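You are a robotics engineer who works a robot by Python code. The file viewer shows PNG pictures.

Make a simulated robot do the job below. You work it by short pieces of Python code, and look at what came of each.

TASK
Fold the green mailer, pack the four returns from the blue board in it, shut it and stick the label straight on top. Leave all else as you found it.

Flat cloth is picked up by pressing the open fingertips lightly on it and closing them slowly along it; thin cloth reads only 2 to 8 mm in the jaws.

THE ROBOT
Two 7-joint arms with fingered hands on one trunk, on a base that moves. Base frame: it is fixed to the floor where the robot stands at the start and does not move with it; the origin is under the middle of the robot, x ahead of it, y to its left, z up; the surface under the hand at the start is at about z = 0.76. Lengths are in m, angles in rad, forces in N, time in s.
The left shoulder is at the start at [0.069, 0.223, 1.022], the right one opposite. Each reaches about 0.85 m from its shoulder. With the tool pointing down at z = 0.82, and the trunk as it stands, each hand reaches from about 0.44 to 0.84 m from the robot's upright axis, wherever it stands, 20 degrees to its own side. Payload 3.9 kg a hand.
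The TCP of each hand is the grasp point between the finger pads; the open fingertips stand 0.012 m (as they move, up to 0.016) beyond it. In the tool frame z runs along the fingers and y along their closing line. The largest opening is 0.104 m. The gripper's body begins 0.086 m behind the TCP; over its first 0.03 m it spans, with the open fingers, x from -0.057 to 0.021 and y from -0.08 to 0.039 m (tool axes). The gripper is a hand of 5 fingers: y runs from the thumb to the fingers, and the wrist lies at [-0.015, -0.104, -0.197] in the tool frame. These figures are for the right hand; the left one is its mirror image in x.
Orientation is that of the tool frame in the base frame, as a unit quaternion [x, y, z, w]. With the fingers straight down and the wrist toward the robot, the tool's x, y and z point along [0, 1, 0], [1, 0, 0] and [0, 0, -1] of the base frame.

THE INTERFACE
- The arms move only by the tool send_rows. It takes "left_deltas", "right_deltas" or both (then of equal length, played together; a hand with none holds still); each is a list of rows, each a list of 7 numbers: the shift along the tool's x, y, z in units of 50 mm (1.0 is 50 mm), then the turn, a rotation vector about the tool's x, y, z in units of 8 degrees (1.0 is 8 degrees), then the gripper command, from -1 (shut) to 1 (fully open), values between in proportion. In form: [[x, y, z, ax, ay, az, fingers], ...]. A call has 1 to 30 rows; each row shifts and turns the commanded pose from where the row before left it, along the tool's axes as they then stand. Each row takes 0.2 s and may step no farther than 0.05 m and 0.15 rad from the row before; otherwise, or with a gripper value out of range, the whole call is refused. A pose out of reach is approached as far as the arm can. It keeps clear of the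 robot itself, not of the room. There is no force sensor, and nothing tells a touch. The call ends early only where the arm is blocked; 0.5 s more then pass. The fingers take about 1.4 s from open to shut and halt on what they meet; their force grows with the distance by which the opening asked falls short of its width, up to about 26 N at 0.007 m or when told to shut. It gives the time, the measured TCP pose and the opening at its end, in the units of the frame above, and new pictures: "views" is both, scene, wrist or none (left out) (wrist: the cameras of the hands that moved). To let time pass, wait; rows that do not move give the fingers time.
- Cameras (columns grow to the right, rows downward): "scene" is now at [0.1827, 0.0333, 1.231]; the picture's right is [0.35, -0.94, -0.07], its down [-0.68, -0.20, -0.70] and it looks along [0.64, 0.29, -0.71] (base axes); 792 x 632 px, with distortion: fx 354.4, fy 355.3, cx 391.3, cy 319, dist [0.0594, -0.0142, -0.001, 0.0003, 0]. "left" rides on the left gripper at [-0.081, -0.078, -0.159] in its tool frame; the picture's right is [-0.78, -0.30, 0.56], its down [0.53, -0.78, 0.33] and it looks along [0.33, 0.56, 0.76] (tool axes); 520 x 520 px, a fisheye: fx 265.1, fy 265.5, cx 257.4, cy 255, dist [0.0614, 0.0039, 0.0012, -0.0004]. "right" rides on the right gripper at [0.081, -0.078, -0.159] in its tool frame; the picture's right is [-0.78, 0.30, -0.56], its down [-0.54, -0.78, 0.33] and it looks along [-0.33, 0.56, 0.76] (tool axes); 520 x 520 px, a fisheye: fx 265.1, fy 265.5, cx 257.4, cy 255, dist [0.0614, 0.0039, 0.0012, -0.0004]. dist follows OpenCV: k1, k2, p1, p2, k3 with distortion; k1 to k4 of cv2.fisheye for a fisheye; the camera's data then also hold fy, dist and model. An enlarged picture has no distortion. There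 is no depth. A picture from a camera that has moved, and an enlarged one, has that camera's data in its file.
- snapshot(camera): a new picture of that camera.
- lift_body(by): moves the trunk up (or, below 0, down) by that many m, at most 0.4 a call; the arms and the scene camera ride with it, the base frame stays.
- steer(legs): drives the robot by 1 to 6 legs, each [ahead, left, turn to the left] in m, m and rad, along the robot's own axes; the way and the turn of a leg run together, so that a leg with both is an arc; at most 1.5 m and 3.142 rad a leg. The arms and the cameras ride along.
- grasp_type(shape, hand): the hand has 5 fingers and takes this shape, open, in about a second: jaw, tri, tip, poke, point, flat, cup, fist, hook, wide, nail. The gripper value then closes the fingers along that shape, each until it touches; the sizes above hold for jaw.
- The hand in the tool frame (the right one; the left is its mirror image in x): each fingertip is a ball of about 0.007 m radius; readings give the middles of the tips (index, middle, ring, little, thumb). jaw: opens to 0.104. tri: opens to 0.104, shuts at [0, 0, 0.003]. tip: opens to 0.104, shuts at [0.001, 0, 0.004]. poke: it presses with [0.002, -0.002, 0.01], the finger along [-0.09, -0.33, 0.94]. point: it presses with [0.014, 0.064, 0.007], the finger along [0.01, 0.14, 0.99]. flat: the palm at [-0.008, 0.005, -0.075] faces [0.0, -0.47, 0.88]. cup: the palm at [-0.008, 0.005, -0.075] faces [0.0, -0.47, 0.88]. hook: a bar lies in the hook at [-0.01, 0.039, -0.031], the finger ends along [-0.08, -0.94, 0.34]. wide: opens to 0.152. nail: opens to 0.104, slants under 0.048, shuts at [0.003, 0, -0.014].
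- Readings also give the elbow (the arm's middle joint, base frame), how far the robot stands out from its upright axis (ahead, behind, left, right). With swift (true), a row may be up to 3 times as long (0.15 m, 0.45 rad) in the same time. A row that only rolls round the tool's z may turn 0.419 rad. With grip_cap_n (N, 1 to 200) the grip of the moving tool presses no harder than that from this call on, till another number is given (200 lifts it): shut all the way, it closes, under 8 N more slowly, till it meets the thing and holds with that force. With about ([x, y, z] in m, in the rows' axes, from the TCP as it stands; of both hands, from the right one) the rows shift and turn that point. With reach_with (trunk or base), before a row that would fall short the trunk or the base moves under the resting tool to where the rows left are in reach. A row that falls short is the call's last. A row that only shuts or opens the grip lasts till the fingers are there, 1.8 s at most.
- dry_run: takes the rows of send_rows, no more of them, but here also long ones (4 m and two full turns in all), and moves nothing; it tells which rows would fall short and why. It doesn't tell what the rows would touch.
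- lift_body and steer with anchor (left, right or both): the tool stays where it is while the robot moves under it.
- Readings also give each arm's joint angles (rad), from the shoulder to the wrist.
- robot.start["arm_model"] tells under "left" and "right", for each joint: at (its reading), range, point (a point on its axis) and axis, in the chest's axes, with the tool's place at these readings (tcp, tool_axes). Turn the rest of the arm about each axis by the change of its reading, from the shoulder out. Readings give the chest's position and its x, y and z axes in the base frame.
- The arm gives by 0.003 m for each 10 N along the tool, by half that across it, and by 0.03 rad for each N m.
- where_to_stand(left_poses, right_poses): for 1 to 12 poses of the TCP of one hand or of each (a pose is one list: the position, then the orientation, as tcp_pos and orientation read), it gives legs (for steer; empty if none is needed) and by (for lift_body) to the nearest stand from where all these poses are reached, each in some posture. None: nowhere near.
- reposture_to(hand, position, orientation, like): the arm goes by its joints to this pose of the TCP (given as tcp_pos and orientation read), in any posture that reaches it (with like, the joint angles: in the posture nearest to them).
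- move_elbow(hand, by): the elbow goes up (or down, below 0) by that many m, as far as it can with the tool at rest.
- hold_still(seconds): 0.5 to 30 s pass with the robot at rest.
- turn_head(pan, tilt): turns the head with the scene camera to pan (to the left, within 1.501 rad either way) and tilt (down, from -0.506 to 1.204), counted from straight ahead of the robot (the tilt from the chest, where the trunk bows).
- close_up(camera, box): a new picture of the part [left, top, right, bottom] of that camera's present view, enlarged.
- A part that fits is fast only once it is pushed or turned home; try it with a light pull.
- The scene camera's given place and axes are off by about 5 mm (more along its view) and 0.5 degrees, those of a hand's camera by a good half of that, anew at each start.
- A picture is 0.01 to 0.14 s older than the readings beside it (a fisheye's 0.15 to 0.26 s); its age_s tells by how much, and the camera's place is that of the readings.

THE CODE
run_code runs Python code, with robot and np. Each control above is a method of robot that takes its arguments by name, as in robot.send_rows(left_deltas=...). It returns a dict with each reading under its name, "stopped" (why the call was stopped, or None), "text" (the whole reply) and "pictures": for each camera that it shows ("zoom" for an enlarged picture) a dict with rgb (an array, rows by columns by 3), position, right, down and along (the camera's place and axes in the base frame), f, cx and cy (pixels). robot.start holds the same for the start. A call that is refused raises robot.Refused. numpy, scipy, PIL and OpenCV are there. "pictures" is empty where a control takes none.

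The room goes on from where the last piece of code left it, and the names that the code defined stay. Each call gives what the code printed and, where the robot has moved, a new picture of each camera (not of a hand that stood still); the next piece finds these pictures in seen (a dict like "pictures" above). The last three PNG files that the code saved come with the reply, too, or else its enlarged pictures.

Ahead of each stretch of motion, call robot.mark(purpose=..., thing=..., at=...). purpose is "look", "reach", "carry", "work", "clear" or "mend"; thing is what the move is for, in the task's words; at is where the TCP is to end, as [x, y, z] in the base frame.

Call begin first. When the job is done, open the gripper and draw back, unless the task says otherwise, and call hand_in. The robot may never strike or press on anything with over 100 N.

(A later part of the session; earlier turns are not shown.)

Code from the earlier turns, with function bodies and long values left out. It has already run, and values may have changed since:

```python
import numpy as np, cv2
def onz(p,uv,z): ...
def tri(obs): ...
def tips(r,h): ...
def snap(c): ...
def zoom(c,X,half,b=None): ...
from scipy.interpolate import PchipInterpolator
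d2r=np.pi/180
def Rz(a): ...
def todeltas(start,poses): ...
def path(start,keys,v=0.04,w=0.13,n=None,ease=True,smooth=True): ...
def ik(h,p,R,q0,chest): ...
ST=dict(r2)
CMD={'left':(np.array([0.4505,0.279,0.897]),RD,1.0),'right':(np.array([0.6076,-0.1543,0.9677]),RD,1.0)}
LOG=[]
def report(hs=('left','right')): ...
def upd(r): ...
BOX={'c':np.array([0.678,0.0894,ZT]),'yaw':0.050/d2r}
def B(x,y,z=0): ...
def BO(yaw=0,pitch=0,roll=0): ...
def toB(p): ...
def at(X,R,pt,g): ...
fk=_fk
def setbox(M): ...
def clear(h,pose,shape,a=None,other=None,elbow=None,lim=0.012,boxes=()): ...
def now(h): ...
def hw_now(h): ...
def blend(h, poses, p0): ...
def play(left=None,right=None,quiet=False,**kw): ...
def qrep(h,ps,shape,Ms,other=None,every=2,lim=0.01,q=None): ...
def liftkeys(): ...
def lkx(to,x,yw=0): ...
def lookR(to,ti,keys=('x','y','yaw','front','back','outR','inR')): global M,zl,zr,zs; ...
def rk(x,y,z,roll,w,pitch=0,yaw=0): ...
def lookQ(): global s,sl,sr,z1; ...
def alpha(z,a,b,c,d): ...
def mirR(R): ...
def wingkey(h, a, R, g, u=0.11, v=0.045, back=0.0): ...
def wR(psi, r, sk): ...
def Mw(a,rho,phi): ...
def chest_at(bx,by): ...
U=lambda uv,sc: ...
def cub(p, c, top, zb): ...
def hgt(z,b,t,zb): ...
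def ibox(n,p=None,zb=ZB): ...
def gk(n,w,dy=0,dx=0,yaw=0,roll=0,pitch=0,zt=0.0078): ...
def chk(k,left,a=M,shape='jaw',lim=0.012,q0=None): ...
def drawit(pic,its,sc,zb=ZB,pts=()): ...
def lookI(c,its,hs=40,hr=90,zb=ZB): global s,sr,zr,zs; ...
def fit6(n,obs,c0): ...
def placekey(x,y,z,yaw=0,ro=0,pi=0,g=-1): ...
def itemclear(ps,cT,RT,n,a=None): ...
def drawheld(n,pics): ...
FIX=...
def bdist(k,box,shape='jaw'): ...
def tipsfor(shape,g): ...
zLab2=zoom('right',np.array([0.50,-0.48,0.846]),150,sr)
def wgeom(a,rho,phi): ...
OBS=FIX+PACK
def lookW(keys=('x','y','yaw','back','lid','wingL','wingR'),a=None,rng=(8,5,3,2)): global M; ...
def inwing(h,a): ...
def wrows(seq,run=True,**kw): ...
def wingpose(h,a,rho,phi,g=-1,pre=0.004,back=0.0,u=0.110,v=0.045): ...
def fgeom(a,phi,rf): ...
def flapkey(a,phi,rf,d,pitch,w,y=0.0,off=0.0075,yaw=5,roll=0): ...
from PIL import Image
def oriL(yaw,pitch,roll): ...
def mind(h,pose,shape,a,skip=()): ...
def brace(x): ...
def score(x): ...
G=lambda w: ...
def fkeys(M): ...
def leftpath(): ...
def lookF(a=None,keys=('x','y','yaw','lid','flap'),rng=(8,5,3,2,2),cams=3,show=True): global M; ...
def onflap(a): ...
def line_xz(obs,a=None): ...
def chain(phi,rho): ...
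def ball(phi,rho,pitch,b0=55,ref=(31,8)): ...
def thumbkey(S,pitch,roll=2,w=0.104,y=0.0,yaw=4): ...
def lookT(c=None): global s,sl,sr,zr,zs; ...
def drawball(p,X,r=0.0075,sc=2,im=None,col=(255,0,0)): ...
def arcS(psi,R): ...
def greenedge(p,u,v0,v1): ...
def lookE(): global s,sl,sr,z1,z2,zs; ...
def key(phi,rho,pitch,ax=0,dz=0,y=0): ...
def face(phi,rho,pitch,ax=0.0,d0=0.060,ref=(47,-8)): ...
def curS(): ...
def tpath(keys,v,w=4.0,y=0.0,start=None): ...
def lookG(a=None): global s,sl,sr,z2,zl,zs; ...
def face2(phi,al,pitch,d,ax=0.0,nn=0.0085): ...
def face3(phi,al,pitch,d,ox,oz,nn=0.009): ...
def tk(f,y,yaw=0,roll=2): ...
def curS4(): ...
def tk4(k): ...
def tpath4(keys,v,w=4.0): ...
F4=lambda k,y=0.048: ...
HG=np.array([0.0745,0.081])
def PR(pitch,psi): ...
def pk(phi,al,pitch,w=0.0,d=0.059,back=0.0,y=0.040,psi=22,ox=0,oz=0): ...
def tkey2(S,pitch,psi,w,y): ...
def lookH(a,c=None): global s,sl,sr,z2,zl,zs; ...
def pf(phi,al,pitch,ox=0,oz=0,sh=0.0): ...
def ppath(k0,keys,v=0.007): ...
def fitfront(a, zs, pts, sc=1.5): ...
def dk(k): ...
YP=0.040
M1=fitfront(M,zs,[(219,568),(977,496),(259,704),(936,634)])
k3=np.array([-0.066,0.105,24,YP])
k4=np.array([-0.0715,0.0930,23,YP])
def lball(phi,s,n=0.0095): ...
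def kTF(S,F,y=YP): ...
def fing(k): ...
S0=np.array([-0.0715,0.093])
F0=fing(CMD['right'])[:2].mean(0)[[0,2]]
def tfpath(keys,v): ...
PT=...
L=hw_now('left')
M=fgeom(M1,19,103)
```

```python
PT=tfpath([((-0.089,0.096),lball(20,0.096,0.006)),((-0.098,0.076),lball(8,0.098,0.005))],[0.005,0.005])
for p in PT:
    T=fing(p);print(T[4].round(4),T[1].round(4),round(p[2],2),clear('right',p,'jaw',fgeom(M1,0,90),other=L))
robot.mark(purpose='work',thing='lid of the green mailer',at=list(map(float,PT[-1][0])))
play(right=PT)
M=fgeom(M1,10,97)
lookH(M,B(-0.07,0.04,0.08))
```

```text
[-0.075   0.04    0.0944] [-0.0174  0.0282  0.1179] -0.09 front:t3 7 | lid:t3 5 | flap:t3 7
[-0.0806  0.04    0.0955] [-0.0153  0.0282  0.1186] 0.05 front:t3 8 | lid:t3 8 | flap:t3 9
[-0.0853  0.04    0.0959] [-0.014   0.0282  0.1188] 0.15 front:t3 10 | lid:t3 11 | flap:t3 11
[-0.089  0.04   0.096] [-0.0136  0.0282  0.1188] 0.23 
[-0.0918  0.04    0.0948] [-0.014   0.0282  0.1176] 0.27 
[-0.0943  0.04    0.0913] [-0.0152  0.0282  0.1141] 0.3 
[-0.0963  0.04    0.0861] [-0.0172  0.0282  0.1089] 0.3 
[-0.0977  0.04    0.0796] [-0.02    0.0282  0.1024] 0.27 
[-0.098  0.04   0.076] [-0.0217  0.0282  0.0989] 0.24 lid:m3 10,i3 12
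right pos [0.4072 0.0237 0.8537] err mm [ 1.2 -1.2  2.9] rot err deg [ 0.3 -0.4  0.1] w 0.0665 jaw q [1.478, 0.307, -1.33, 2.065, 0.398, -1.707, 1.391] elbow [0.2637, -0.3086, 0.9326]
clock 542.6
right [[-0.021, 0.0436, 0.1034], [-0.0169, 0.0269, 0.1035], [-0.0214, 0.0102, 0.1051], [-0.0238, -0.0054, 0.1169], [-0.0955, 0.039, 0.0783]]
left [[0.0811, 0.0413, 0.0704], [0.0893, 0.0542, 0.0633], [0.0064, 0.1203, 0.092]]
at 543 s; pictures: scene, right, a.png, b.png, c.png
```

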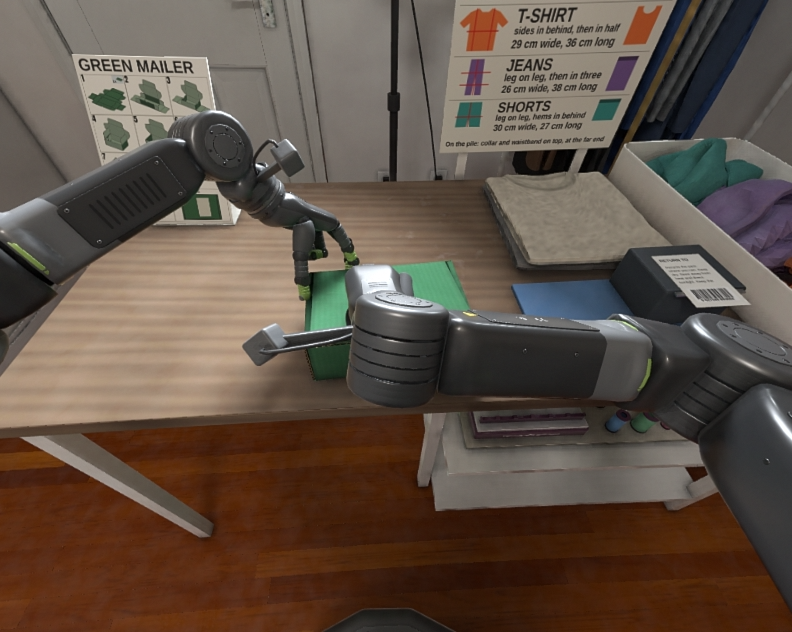

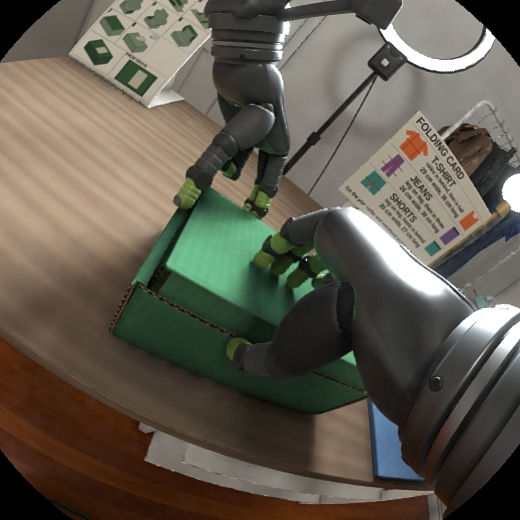

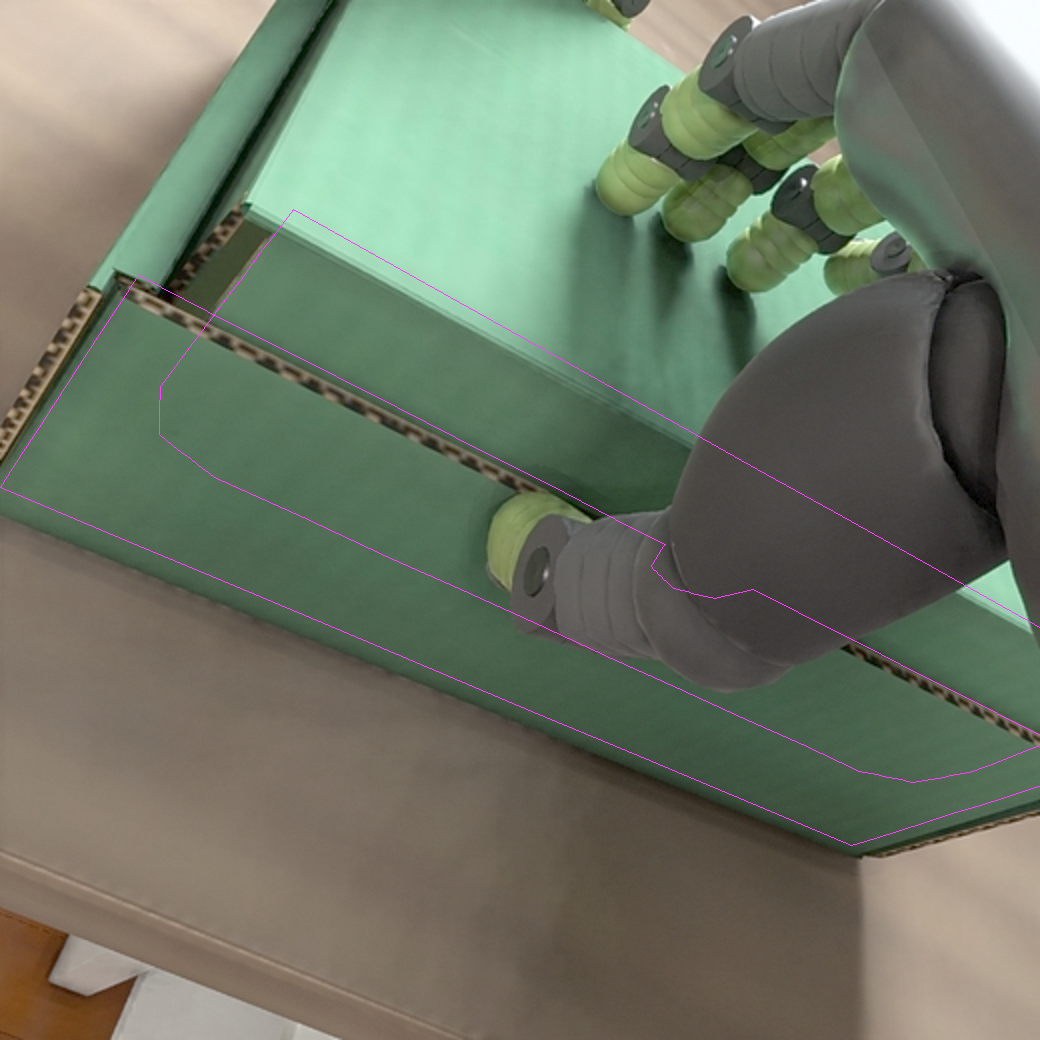

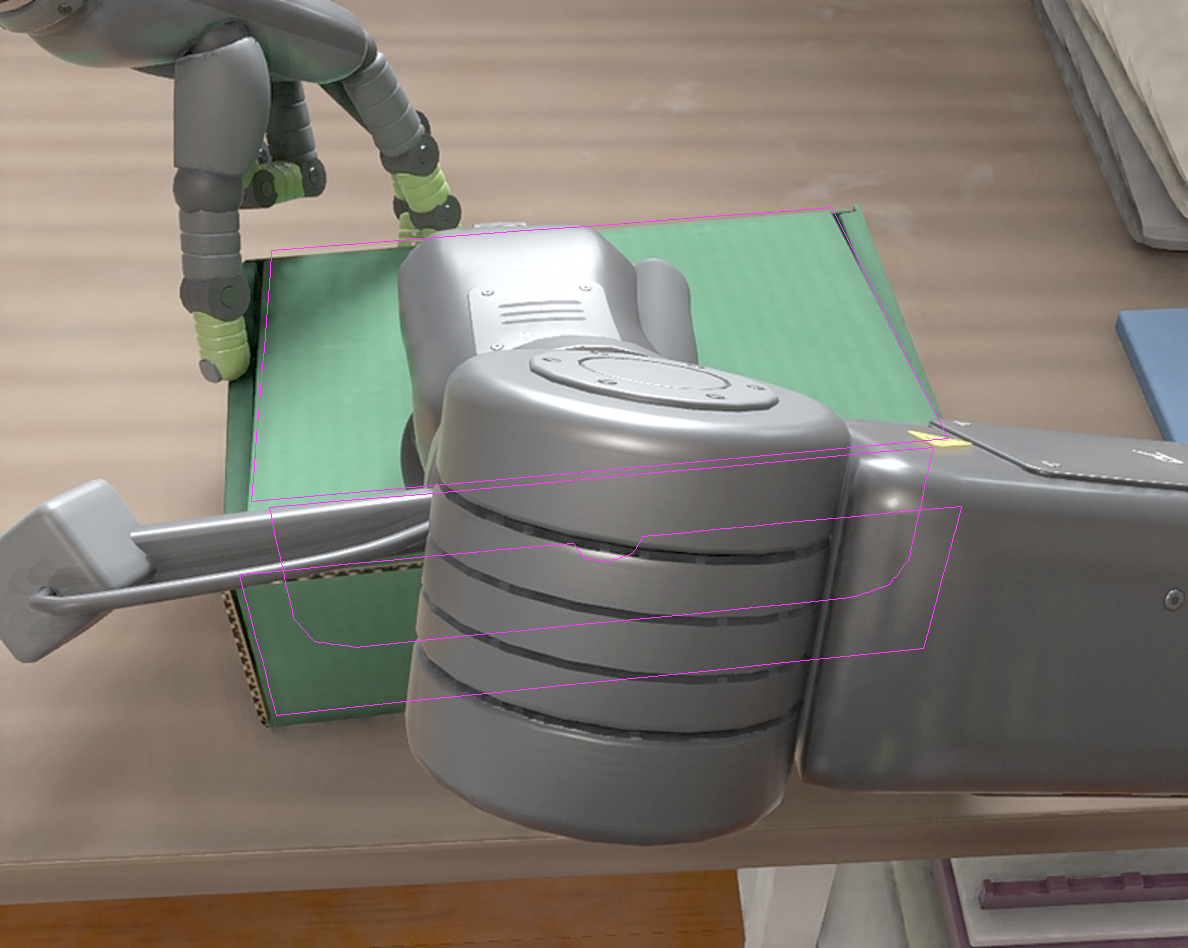

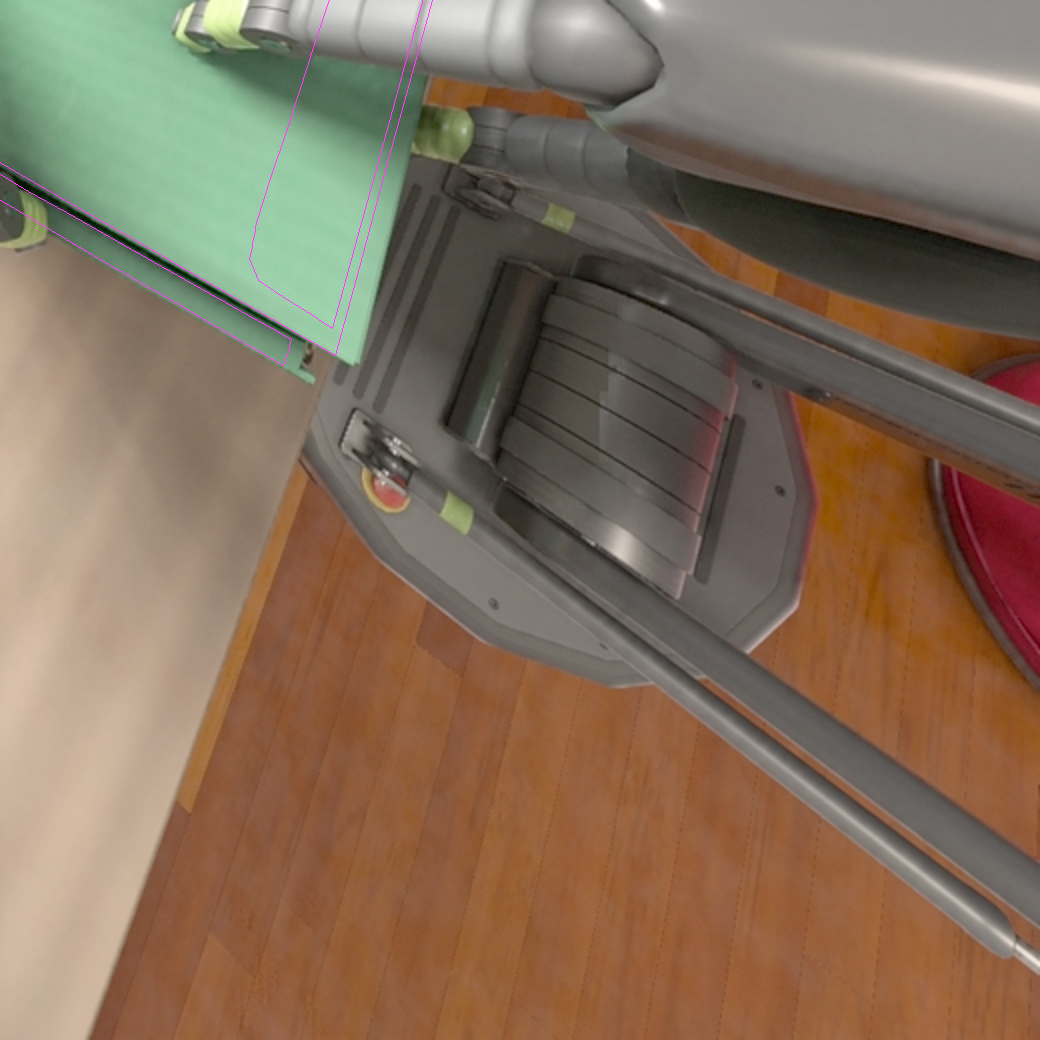

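```python
PT=tfpath([((-0.1005,0.059),(-0.0235,0.0822))],[0.004])
robot.mark(purpose='work',thing='lid of the green mailer',at=list(map(float,PT[-1][0])))
play(right=PT)
M=fgeom(dict(M1,x=M1['x']-0.005),0,90)
lookH(M,B(-0.07,0.04,0.08))
```

```text
right pos [0.4056 0.0228 0.8376] err mm [ 1.7 -1.9  4. ] rot err deg [-0.2 -0.7 -0.1] w 0.065 jaw q [1.449, 0.311, -1.353, 2.065, 0.361, -1.696, 1.4] elbow [0.2566, -0.3108, 0.926]
clock 544.3
right [[-0.0226, 0.0428, 0.0871], [-0.0234, 0.0264, 0.0866], [-0.0231, 0.0094, 0.0891], [-0.0256, -0.0061, 0.101], [-0.0995, 0.0375, 0.0615]]
left [[0.0793, 0.0413, 0.0709], [0.0875, 0.0541, 0.0637], [0.0046, 0.1203, 0.0924]]
at 544 s; pictures: scene, right, a.png, b.png, c.png
```

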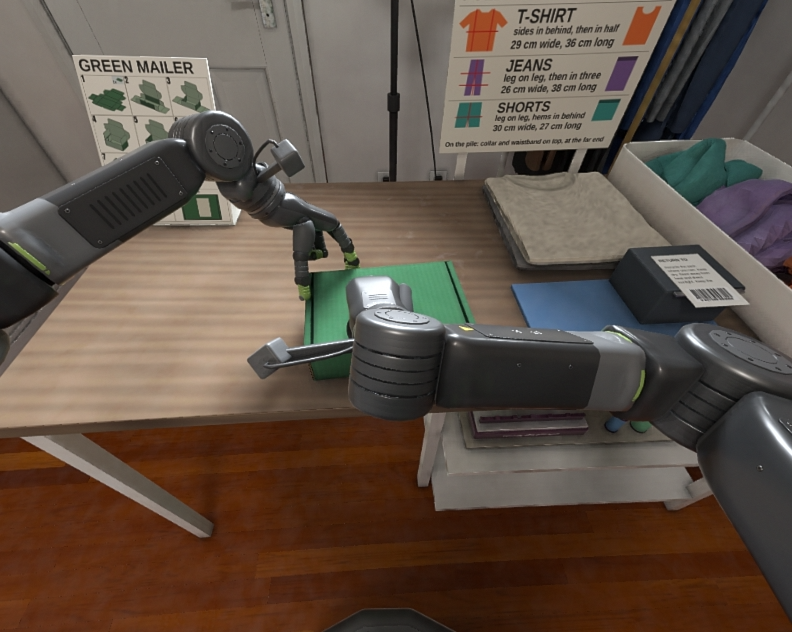

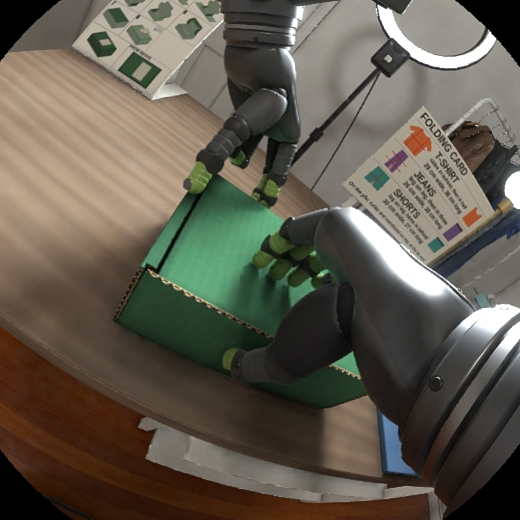

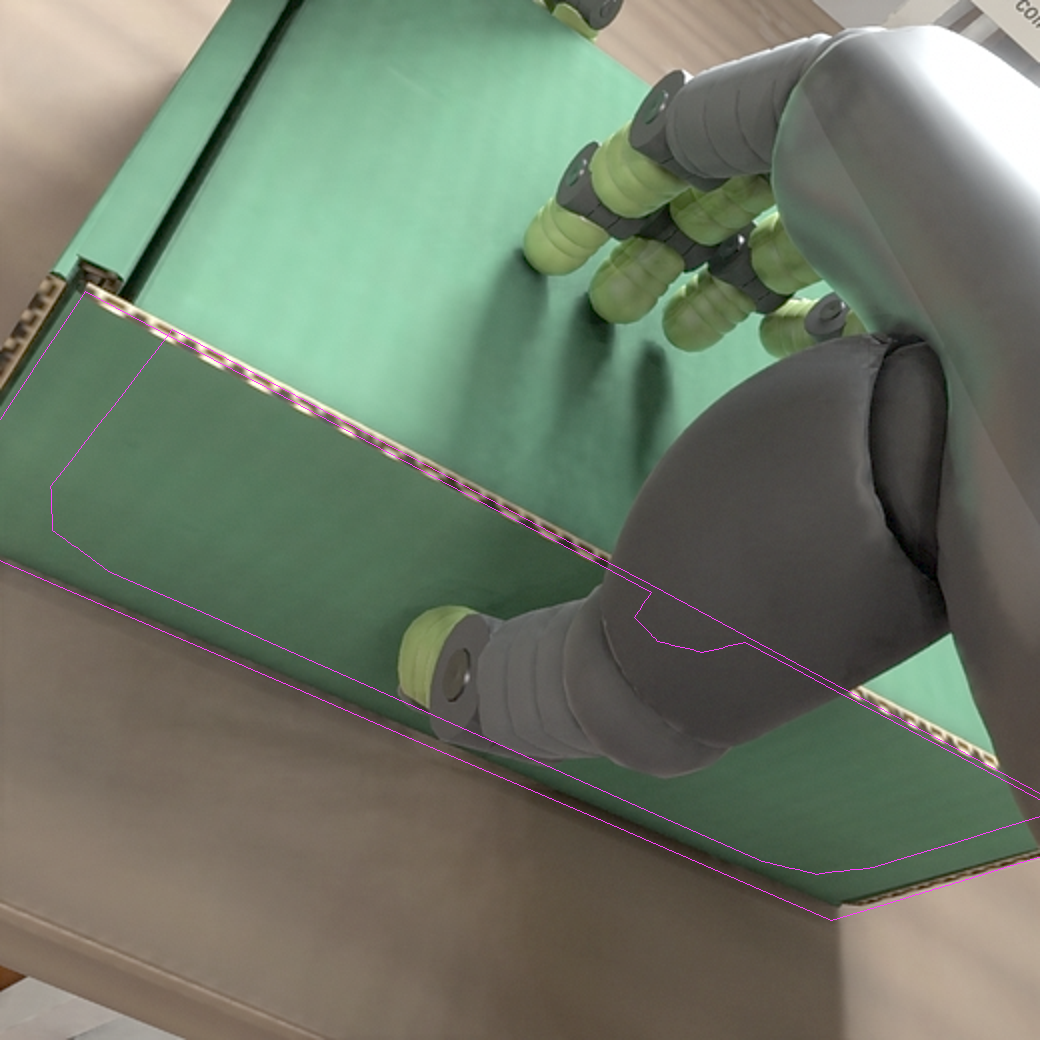

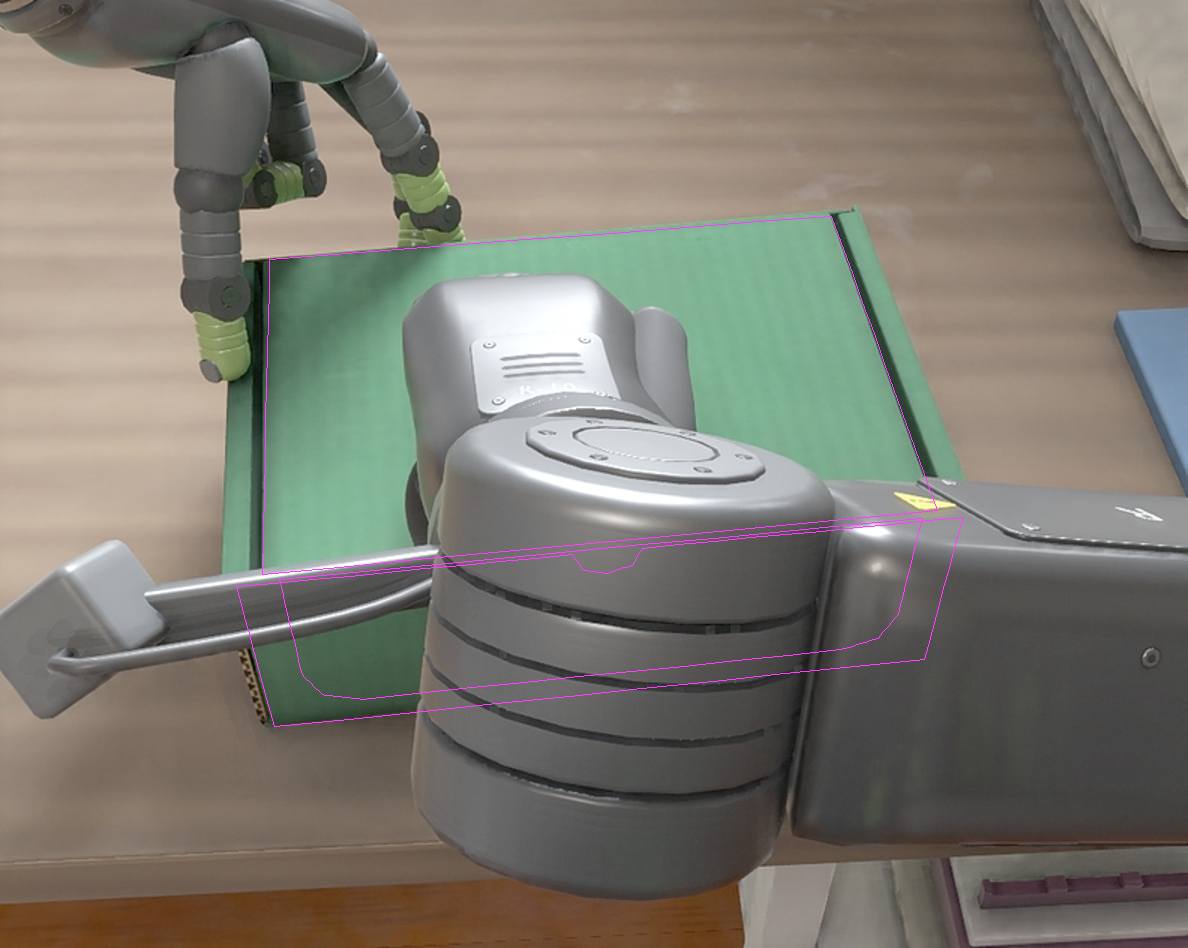

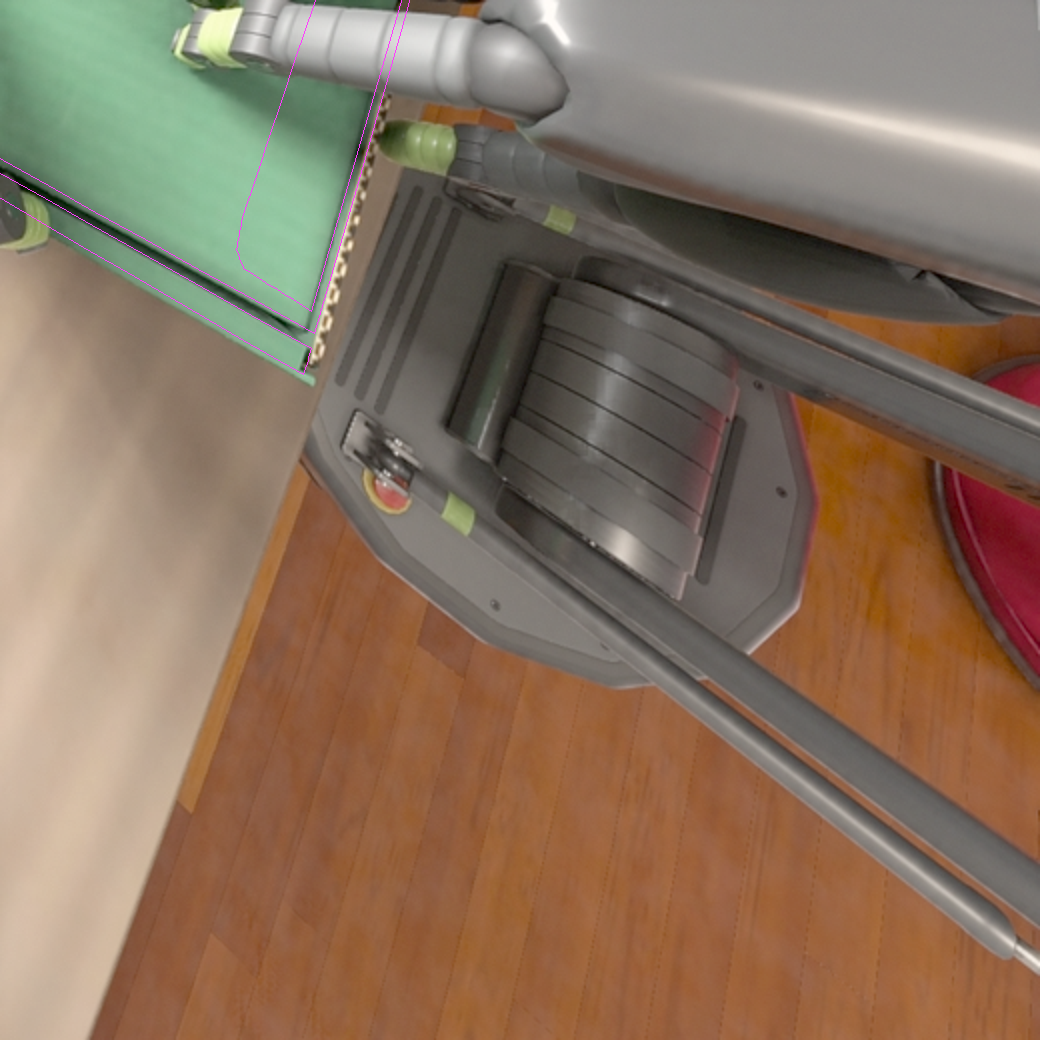

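```python
s=snap('scene')
zN=zoom('scene',np.array([0.49,-0.479,0.83]),55,s)
Image.fromarray(zN['rgb']).resize((1188,948),Image.LANCZOS).save('/workdir/a.png')
for nm,fn in (('zLab2','b'),('zl_','c')):
    p=globals()[nm];print(nm,np.round(p['position'],3),p['rgb'].shape)
    Image.fromarray(p['rgb']).resize((int(p['rgb'].shape[1]*1.5),int(p['rgb'].shape[0]*1.5)),Image.LANCZOS).save('/workdir/%s.png'%fn)
print(FIX);print(OBS)
```

```text
zLab2 [ 0.464 -0.4    0.982] (520, 520, 3)
zl_ [ 0.071 -0.05   1.212] (632, 792, 3)
[('board', array([ 0.4685, -0.393 ,  0.766 ]), 3.3, array([0.111 , 0.15  , 0.0055])), ('printer', array([ 0.532, -0.478,  0.809]), 3.0, array([0.059 , 0.061 , 0.0375])), ('bar', array([ 0.471, -0.484,  0.842]), 3.3, array([0.005, 0.052, 0.003])), ('label', array([ 0.5005, -0.479 ,  0.8464]), 3.3, array([0.058 , 0.0385, 0.001 ])), ('basket', array([ 0.58 , -0.73 ,  0.805]), 3, array([0.2  , 0.13 , 0.045])), ('clothes', array([ 0.75, -0.42,  0.78]), 0, array([0.13, 0.17, 0.02]))]
[('board', array([ 0.4685, -0.393 ,  0.766 ]), 3.3, array([0.111 , 0.15  , 0.0055])), ('printer', array([ 0.532, -0.478,  0.809]), 3.0, array([0.059 , 0.061 , 0.0375])), ('bar', array([ 0.471, -0.484,  0.842]), 3.3, array([0.005, 0.052, 0.003])), ('label', array([ 0.5005, -0.479 ,  0.8464]), 3.3, array([0.058 , 0.0385, 0.001 ])), ('basket', array([ 0.58 , -0.73 ,  0.805]), 3, array([0.2  , 0.13 , 0.045])), ('clothes', array([ 0.75, -0.42,  0.78]), 0, array([0.13, 0.17, 0.02])), ('scarf', array([0.4925, 0.0304, 0.77  ]), np.float64(-0.306187787382303), array([0.0286, 0.0553, 0.006 ])), ('tights', array([0.4935, 0.0304, 0.782 ]), np.float64(-0.306187787382303), array([0.0365, 0.05  , 0.006 ])), ('earrings', array([ 0.495 , -0.0626,  0.7705]), np.float64(-0.306187787382303), array([0.0245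, 0.0245, 0.0065]))]
at 544 s; pictures: a.png, b.png, c.png
```

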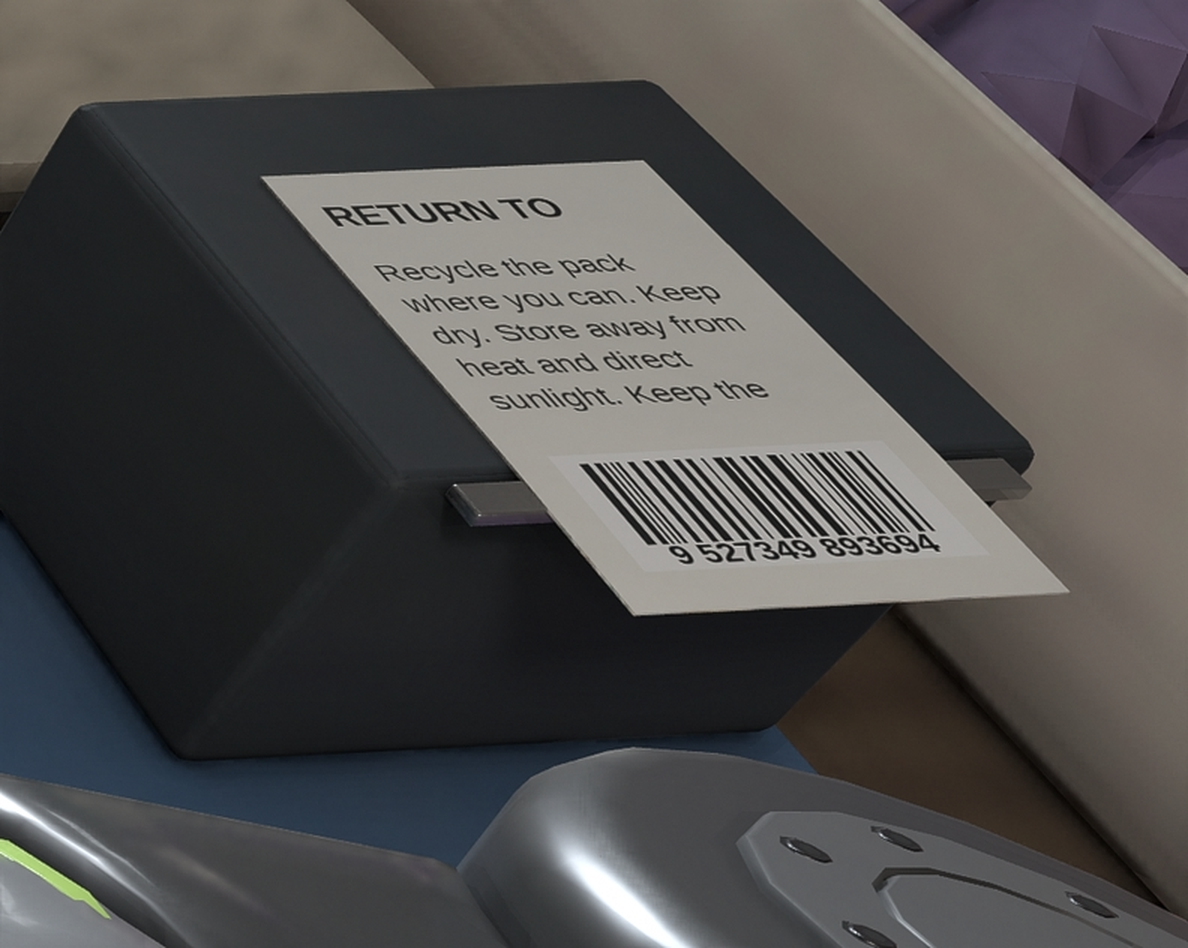

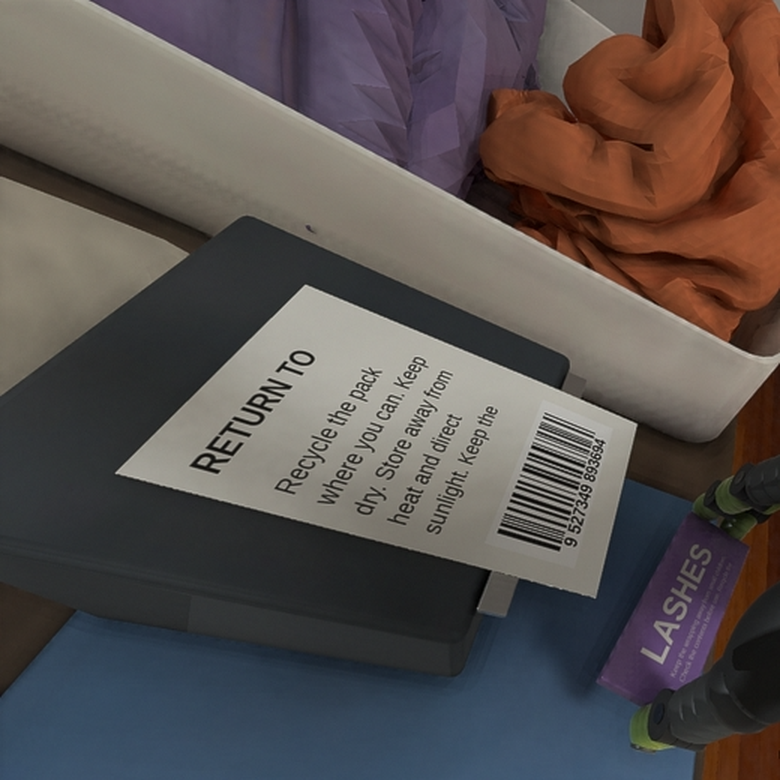

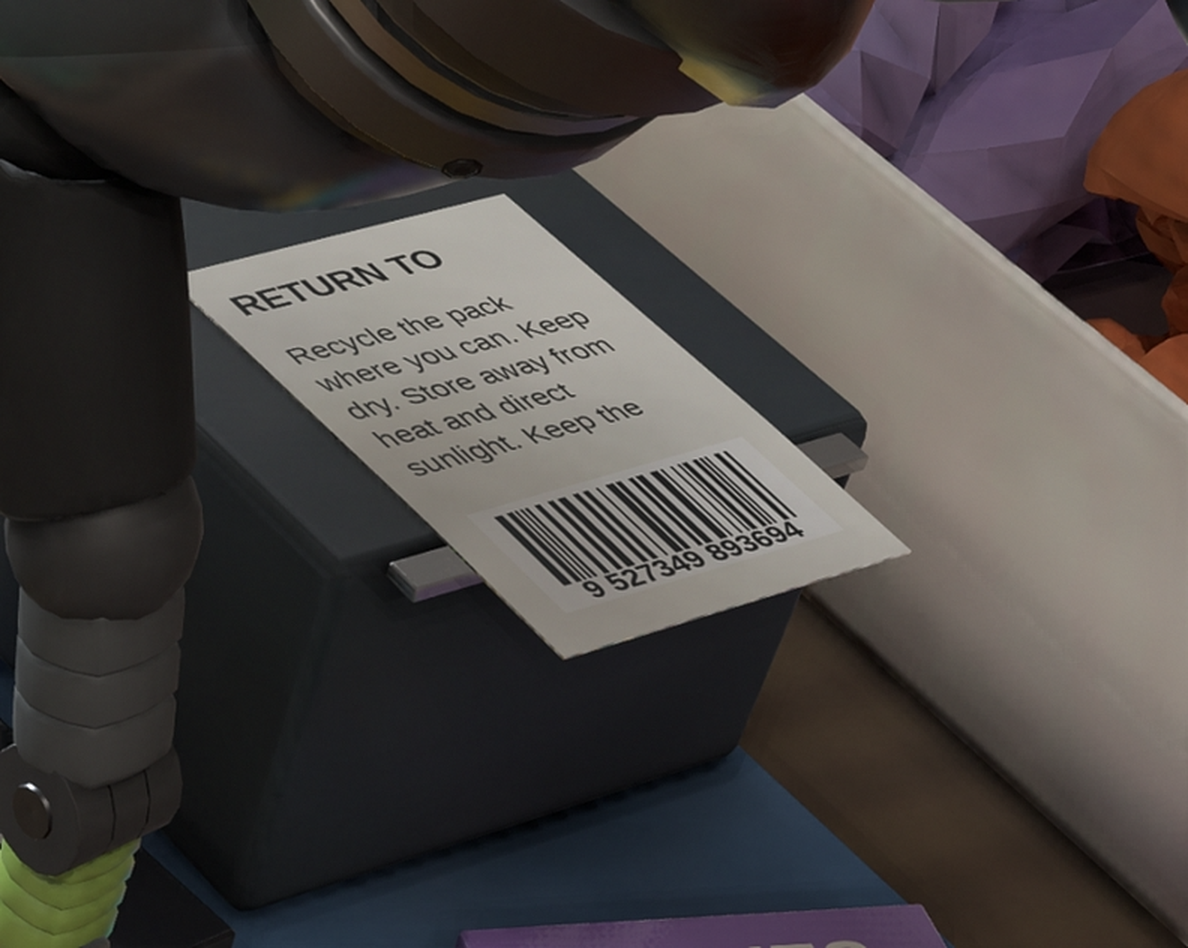

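```python
M=fgeom(dict(M1,x=M1['x']-0.004),0,90);setbox(M)
c0=CMD['right'];print(toB(c0[0]).round(4))
k1=(c0[0]+Rz(BOX['yaw']).apply([-0.002,0,0.022]),c0[1],c0[2])
k2=(B(-0.085,-0.02,0.135),BO(0,38,2),G(0.085))
PU=path(c0,[k1,k2],v=0.016)
L=hw_now('left')
for p in PU: print(toB(p[0]).round(4),clear('right',p,'jaw',M,other=L))
print(clear('right',(k2[0],k2[1],1.0),'tri',M,other=L))
print(robot.dry_run(right_deltas=todeltas(CMD['right'],PU))['text'][:100])
robot.mark(purpose='work',thing='lid of the green mailer',at=list(map(float,c0[0])))
upd(robot.hold_still(seconds=10));report(['right']);print(toB(tips(ST,'right')).round(4).tolist())
robot.mark(purpose='clear',thing='lid of the green mailer',at=list(map(float,k2[0])))
play(right=PU)
lookH(M,B(-0.07,0.04,0.08))
```

```text
[-0.0585  0.039   0.0736]
[-0.0589  0.0391  0.0813] lid:m3 1,i3 2,r3 4
[-0.0603  0.039   0.0947] 
[-0.0625  0.037   0.1047] 
[-0.0657  0.0306  0.114 ] 
[-0.0701  0.0201  0.1222] 
[-0.0754  0.0062  0.1289] 
[-0.0816 -0.0106  0.1336] 
[-0.085 -0.02   0.135] 

every row is in reach
right fingertips at the last pose, as now bent (base frame): [[0.419, -0.029, 
right pos [0.4041 0.0233 0.838 ] err mm [ 0.2 -1.4  4.4] rot err deg [-0.2 -0.8 -0.1] w 0.0656 jaw q [1.447, 0.311, -1.354, 2.066, 0.358, -1.696, 1.401] elbow [0.2566, -0.3108, 0.926]
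[[-0.0201, 0.0431, 0.0877], [-0.0188, 0.0262, 0.0865], [-0.0206, 0.0096, 0.0896], [-0.0231, -0.0059, 0.1015], [-0.0969, 0.0377, 0.0618]]
right pos [ 0.3858 -0.0405  0.895 ] err mm [ 1.6 -3.5  0. ] rot err deg [0.3 0.  0.4] w 0.086 jaw q [1.485, 0.527, -1.443, 2.391, 0.047, -1.738, 1.478] elbow [0.2415, -0.3769, 0.9387]
clock 556.4
right [[-0.0419, -0.0186, 0.1635], [-0.0427, -0.0354, 0.1618], [-0.0436, -0.0519, 0.1645], [-0.0555, -0.0675, 0.1735], [-0.1224, -0.0239, 0.1014]]
left [[0.0837, 0.0408, 0.071], [0.0919, 0.0536, 0.0638], [0.009, 0.1198, 0.0925]]
at 556 s; pictures: scene, right, a.png, b.png, c.png
```

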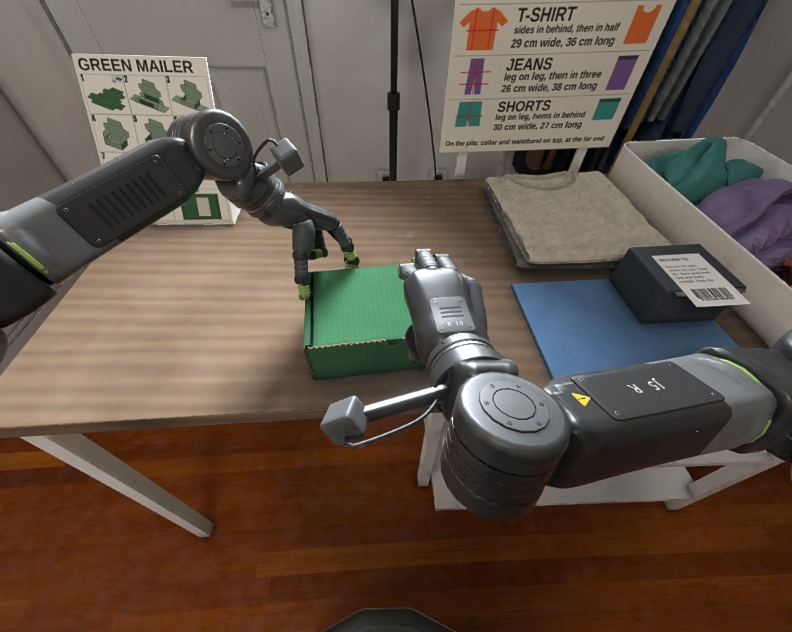

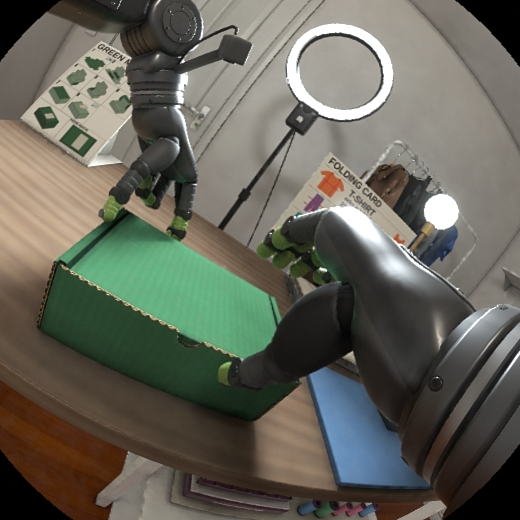

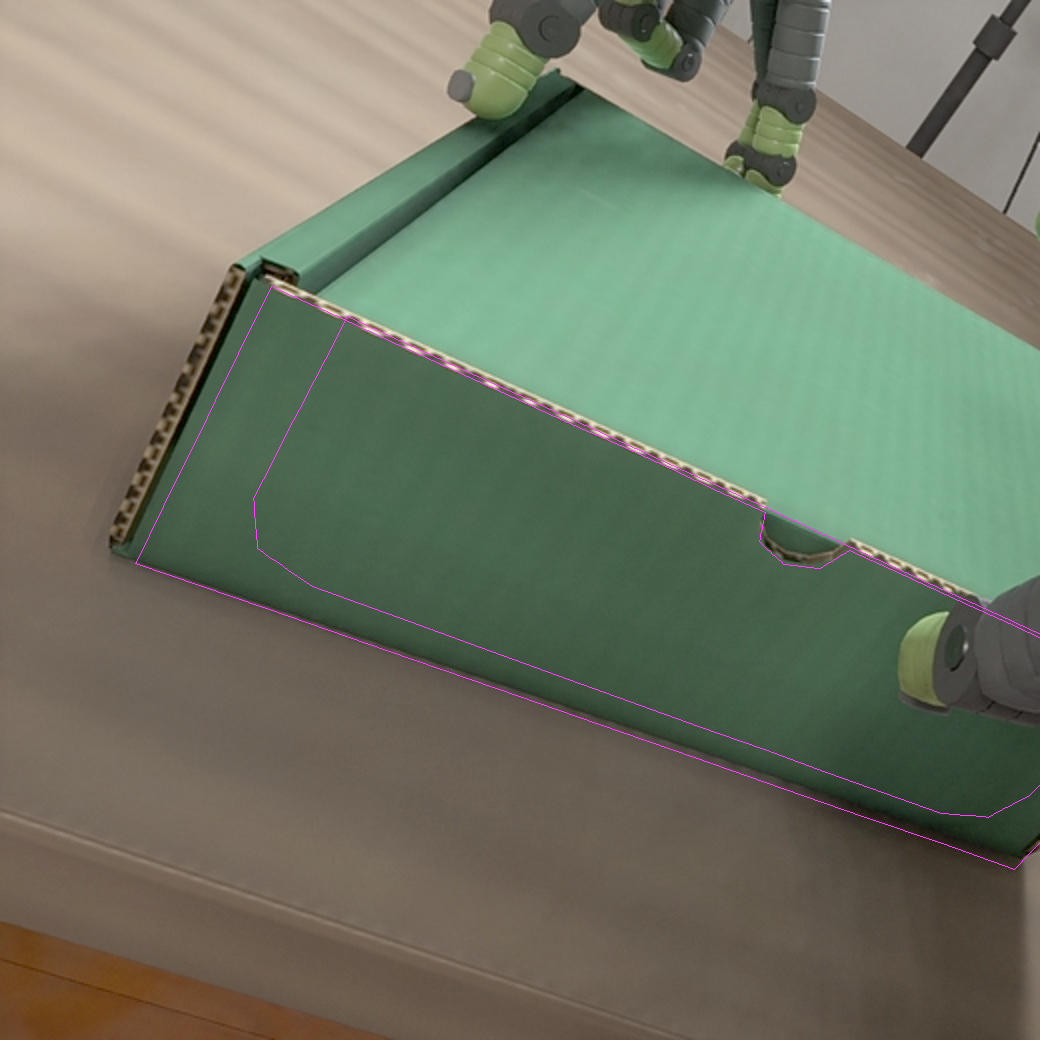

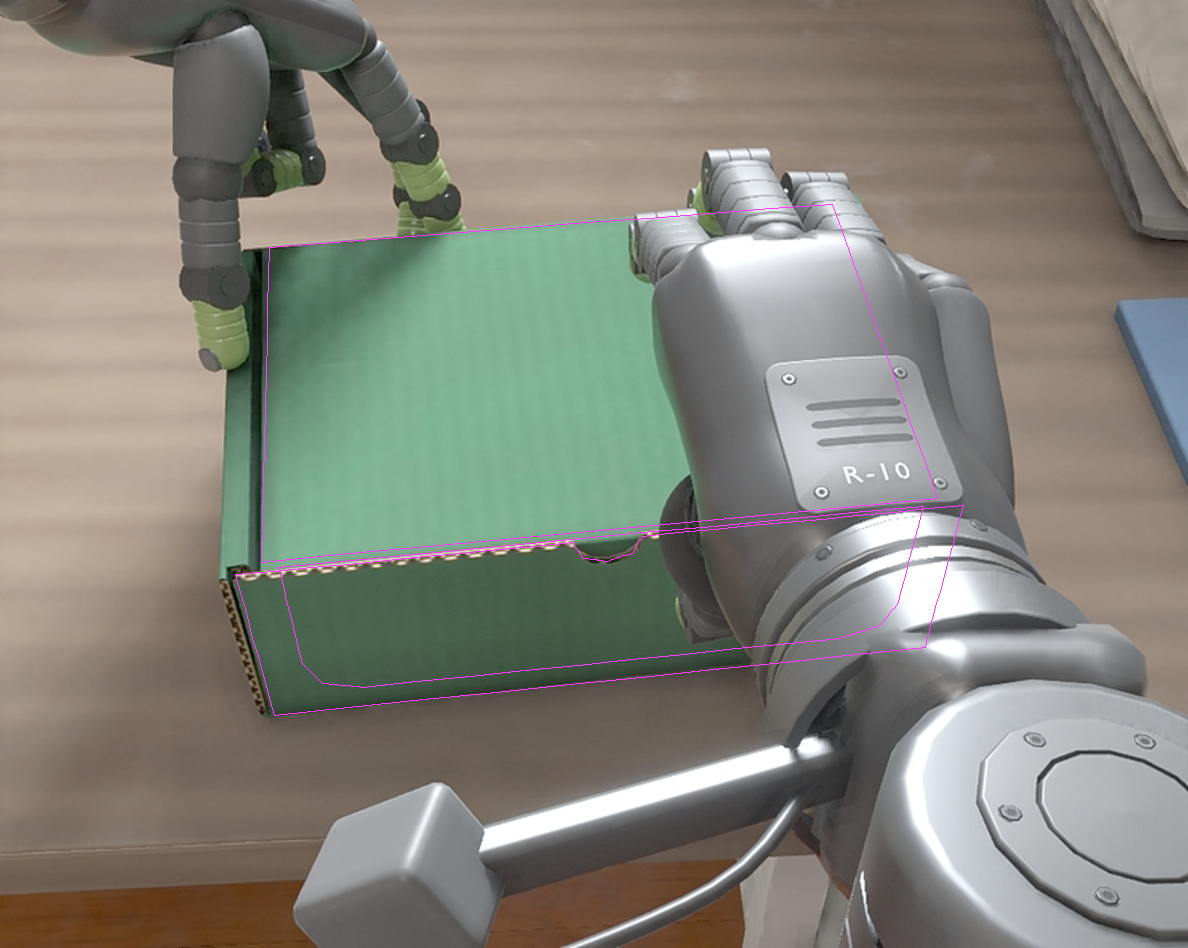

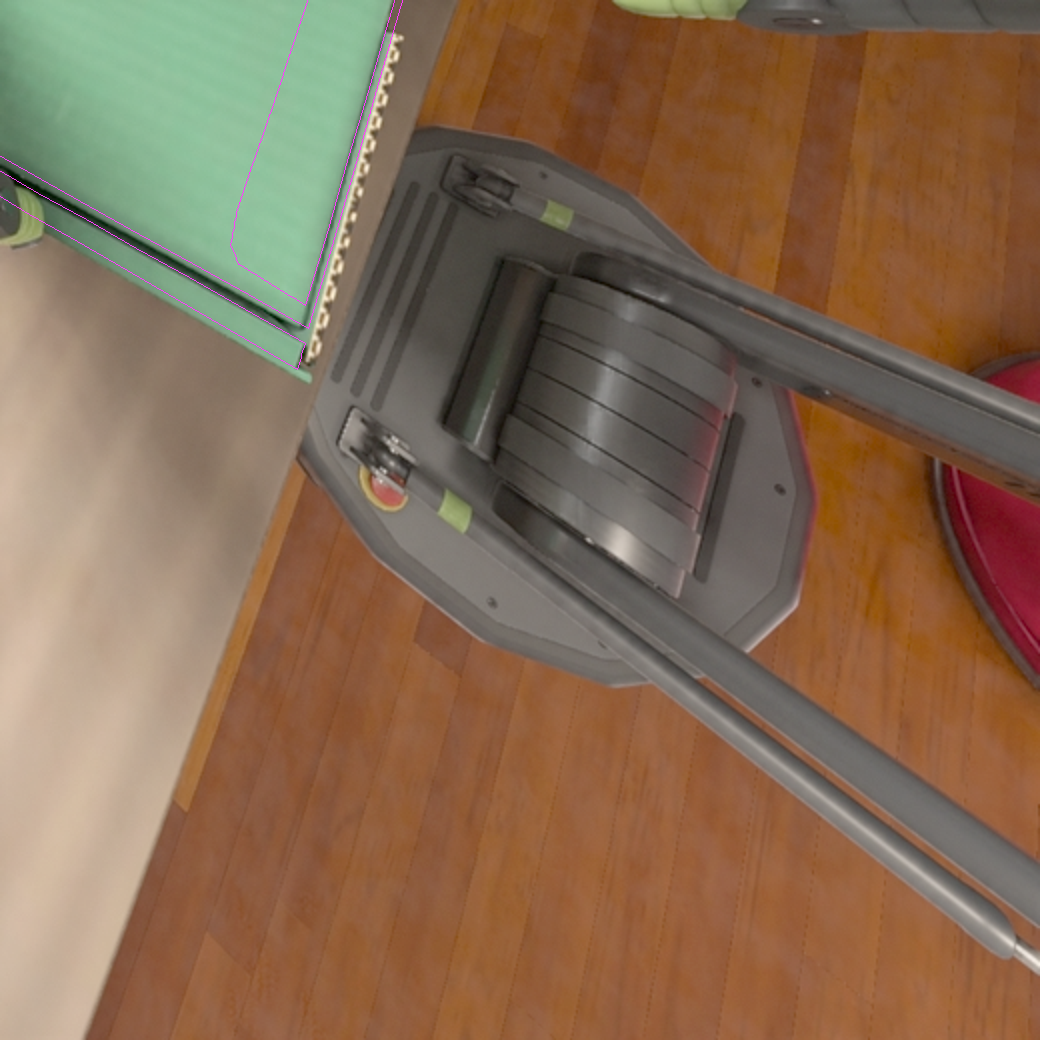

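```python
cN=[(261,177),(643,160),(1069,592),(637,615)];c2=[(115,473),(305,285),(637,425),(597,598)]
LC=[]
for a,b in zip(cN,c2):
    X,e=tri([(zN,U(a,1.5)),(zLab2,U(b,1.5))])[:2];LC.append(X);print(X.round(4),np.round(e,1))
LC=np.array(LC);cen=LC.mean(0);ax=(LC[0]+LC[1]-LC[2]-LC[3])/2;ay=(LC[0]+LC[3]-LC[1]-LC[2])/2
print(cen.round(4),np.linalg.norm(ax),np.linalg.norm(ay),np.degrees(np.arctan2(ax[1],ax[0])),np.degrees(np.arctan2(-ay[0],ay[1])))
for z in (0.8464,): print([onz(zN,U(a,1.5),z).round(4) for a in cN])
import inspect
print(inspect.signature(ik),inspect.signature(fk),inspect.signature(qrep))
print([ (r['clock'],r['right_grip_width'],r['right_fingertips']) for r in LOG if r['right_shape']=='tri'][:60:6])
print([ (r['clock'],r['left_grip_width'],r['left_fingertips']) for r in LOG if r['left_shape']=='tri' and r['left_grip_width']<0.02][:5])
```

```text
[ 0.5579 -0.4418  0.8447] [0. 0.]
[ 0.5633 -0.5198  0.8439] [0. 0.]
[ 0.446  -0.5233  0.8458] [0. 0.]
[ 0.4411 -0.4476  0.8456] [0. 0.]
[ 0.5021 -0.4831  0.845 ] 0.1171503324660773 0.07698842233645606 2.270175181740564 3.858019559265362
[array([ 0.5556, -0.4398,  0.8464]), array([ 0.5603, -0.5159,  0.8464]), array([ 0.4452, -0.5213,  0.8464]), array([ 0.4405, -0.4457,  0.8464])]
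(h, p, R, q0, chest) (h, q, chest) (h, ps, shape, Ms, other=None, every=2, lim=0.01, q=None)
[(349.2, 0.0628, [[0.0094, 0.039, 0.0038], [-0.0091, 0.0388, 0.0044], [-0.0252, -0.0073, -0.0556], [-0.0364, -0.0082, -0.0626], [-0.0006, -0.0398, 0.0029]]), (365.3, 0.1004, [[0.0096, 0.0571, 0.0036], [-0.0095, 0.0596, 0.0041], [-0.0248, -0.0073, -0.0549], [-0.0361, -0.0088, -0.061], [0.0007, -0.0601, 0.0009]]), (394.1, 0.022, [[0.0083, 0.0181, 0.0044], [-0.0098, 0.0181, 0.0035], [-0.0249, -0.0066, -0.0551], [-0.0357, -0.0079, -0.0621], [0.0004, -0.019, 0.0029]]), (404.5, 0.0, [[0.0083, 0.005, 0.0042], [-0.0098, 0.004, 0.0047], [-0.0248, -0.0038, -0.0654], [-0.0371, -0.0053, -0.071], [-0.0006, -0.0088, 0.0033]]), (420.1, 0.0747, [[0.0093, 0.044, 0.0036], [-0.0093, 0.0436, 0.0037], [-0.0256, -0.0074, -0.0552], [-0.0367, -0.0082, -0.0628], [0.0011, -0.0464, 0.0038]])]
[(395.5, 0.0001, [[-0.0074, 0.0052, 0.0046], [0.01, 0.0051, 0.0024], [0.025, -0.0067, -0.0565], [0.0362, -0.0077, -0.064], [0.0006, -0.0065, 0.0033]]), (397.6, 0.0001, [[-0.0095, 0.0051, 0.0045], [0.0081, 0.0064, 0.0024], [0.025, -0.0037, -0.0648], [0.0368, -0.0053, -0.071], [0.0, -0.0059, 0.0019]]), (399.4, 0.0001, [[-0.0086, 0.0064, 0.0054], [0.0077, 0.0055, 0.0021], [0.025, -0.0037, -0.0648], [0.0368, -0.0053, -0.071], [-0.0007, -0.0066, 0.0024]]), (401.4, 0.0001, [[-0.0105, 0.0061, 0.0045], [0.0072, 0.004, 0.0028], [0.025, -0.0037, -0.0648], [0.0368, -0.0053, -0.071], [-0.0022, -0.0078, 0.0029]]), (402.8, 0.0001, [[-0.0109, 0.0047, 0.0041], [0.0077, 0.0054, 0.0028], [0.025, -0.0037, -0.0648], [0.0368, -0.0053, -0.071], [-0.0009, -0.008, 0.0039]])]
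at 556 s; pictures: none, as the robot has not moved
```

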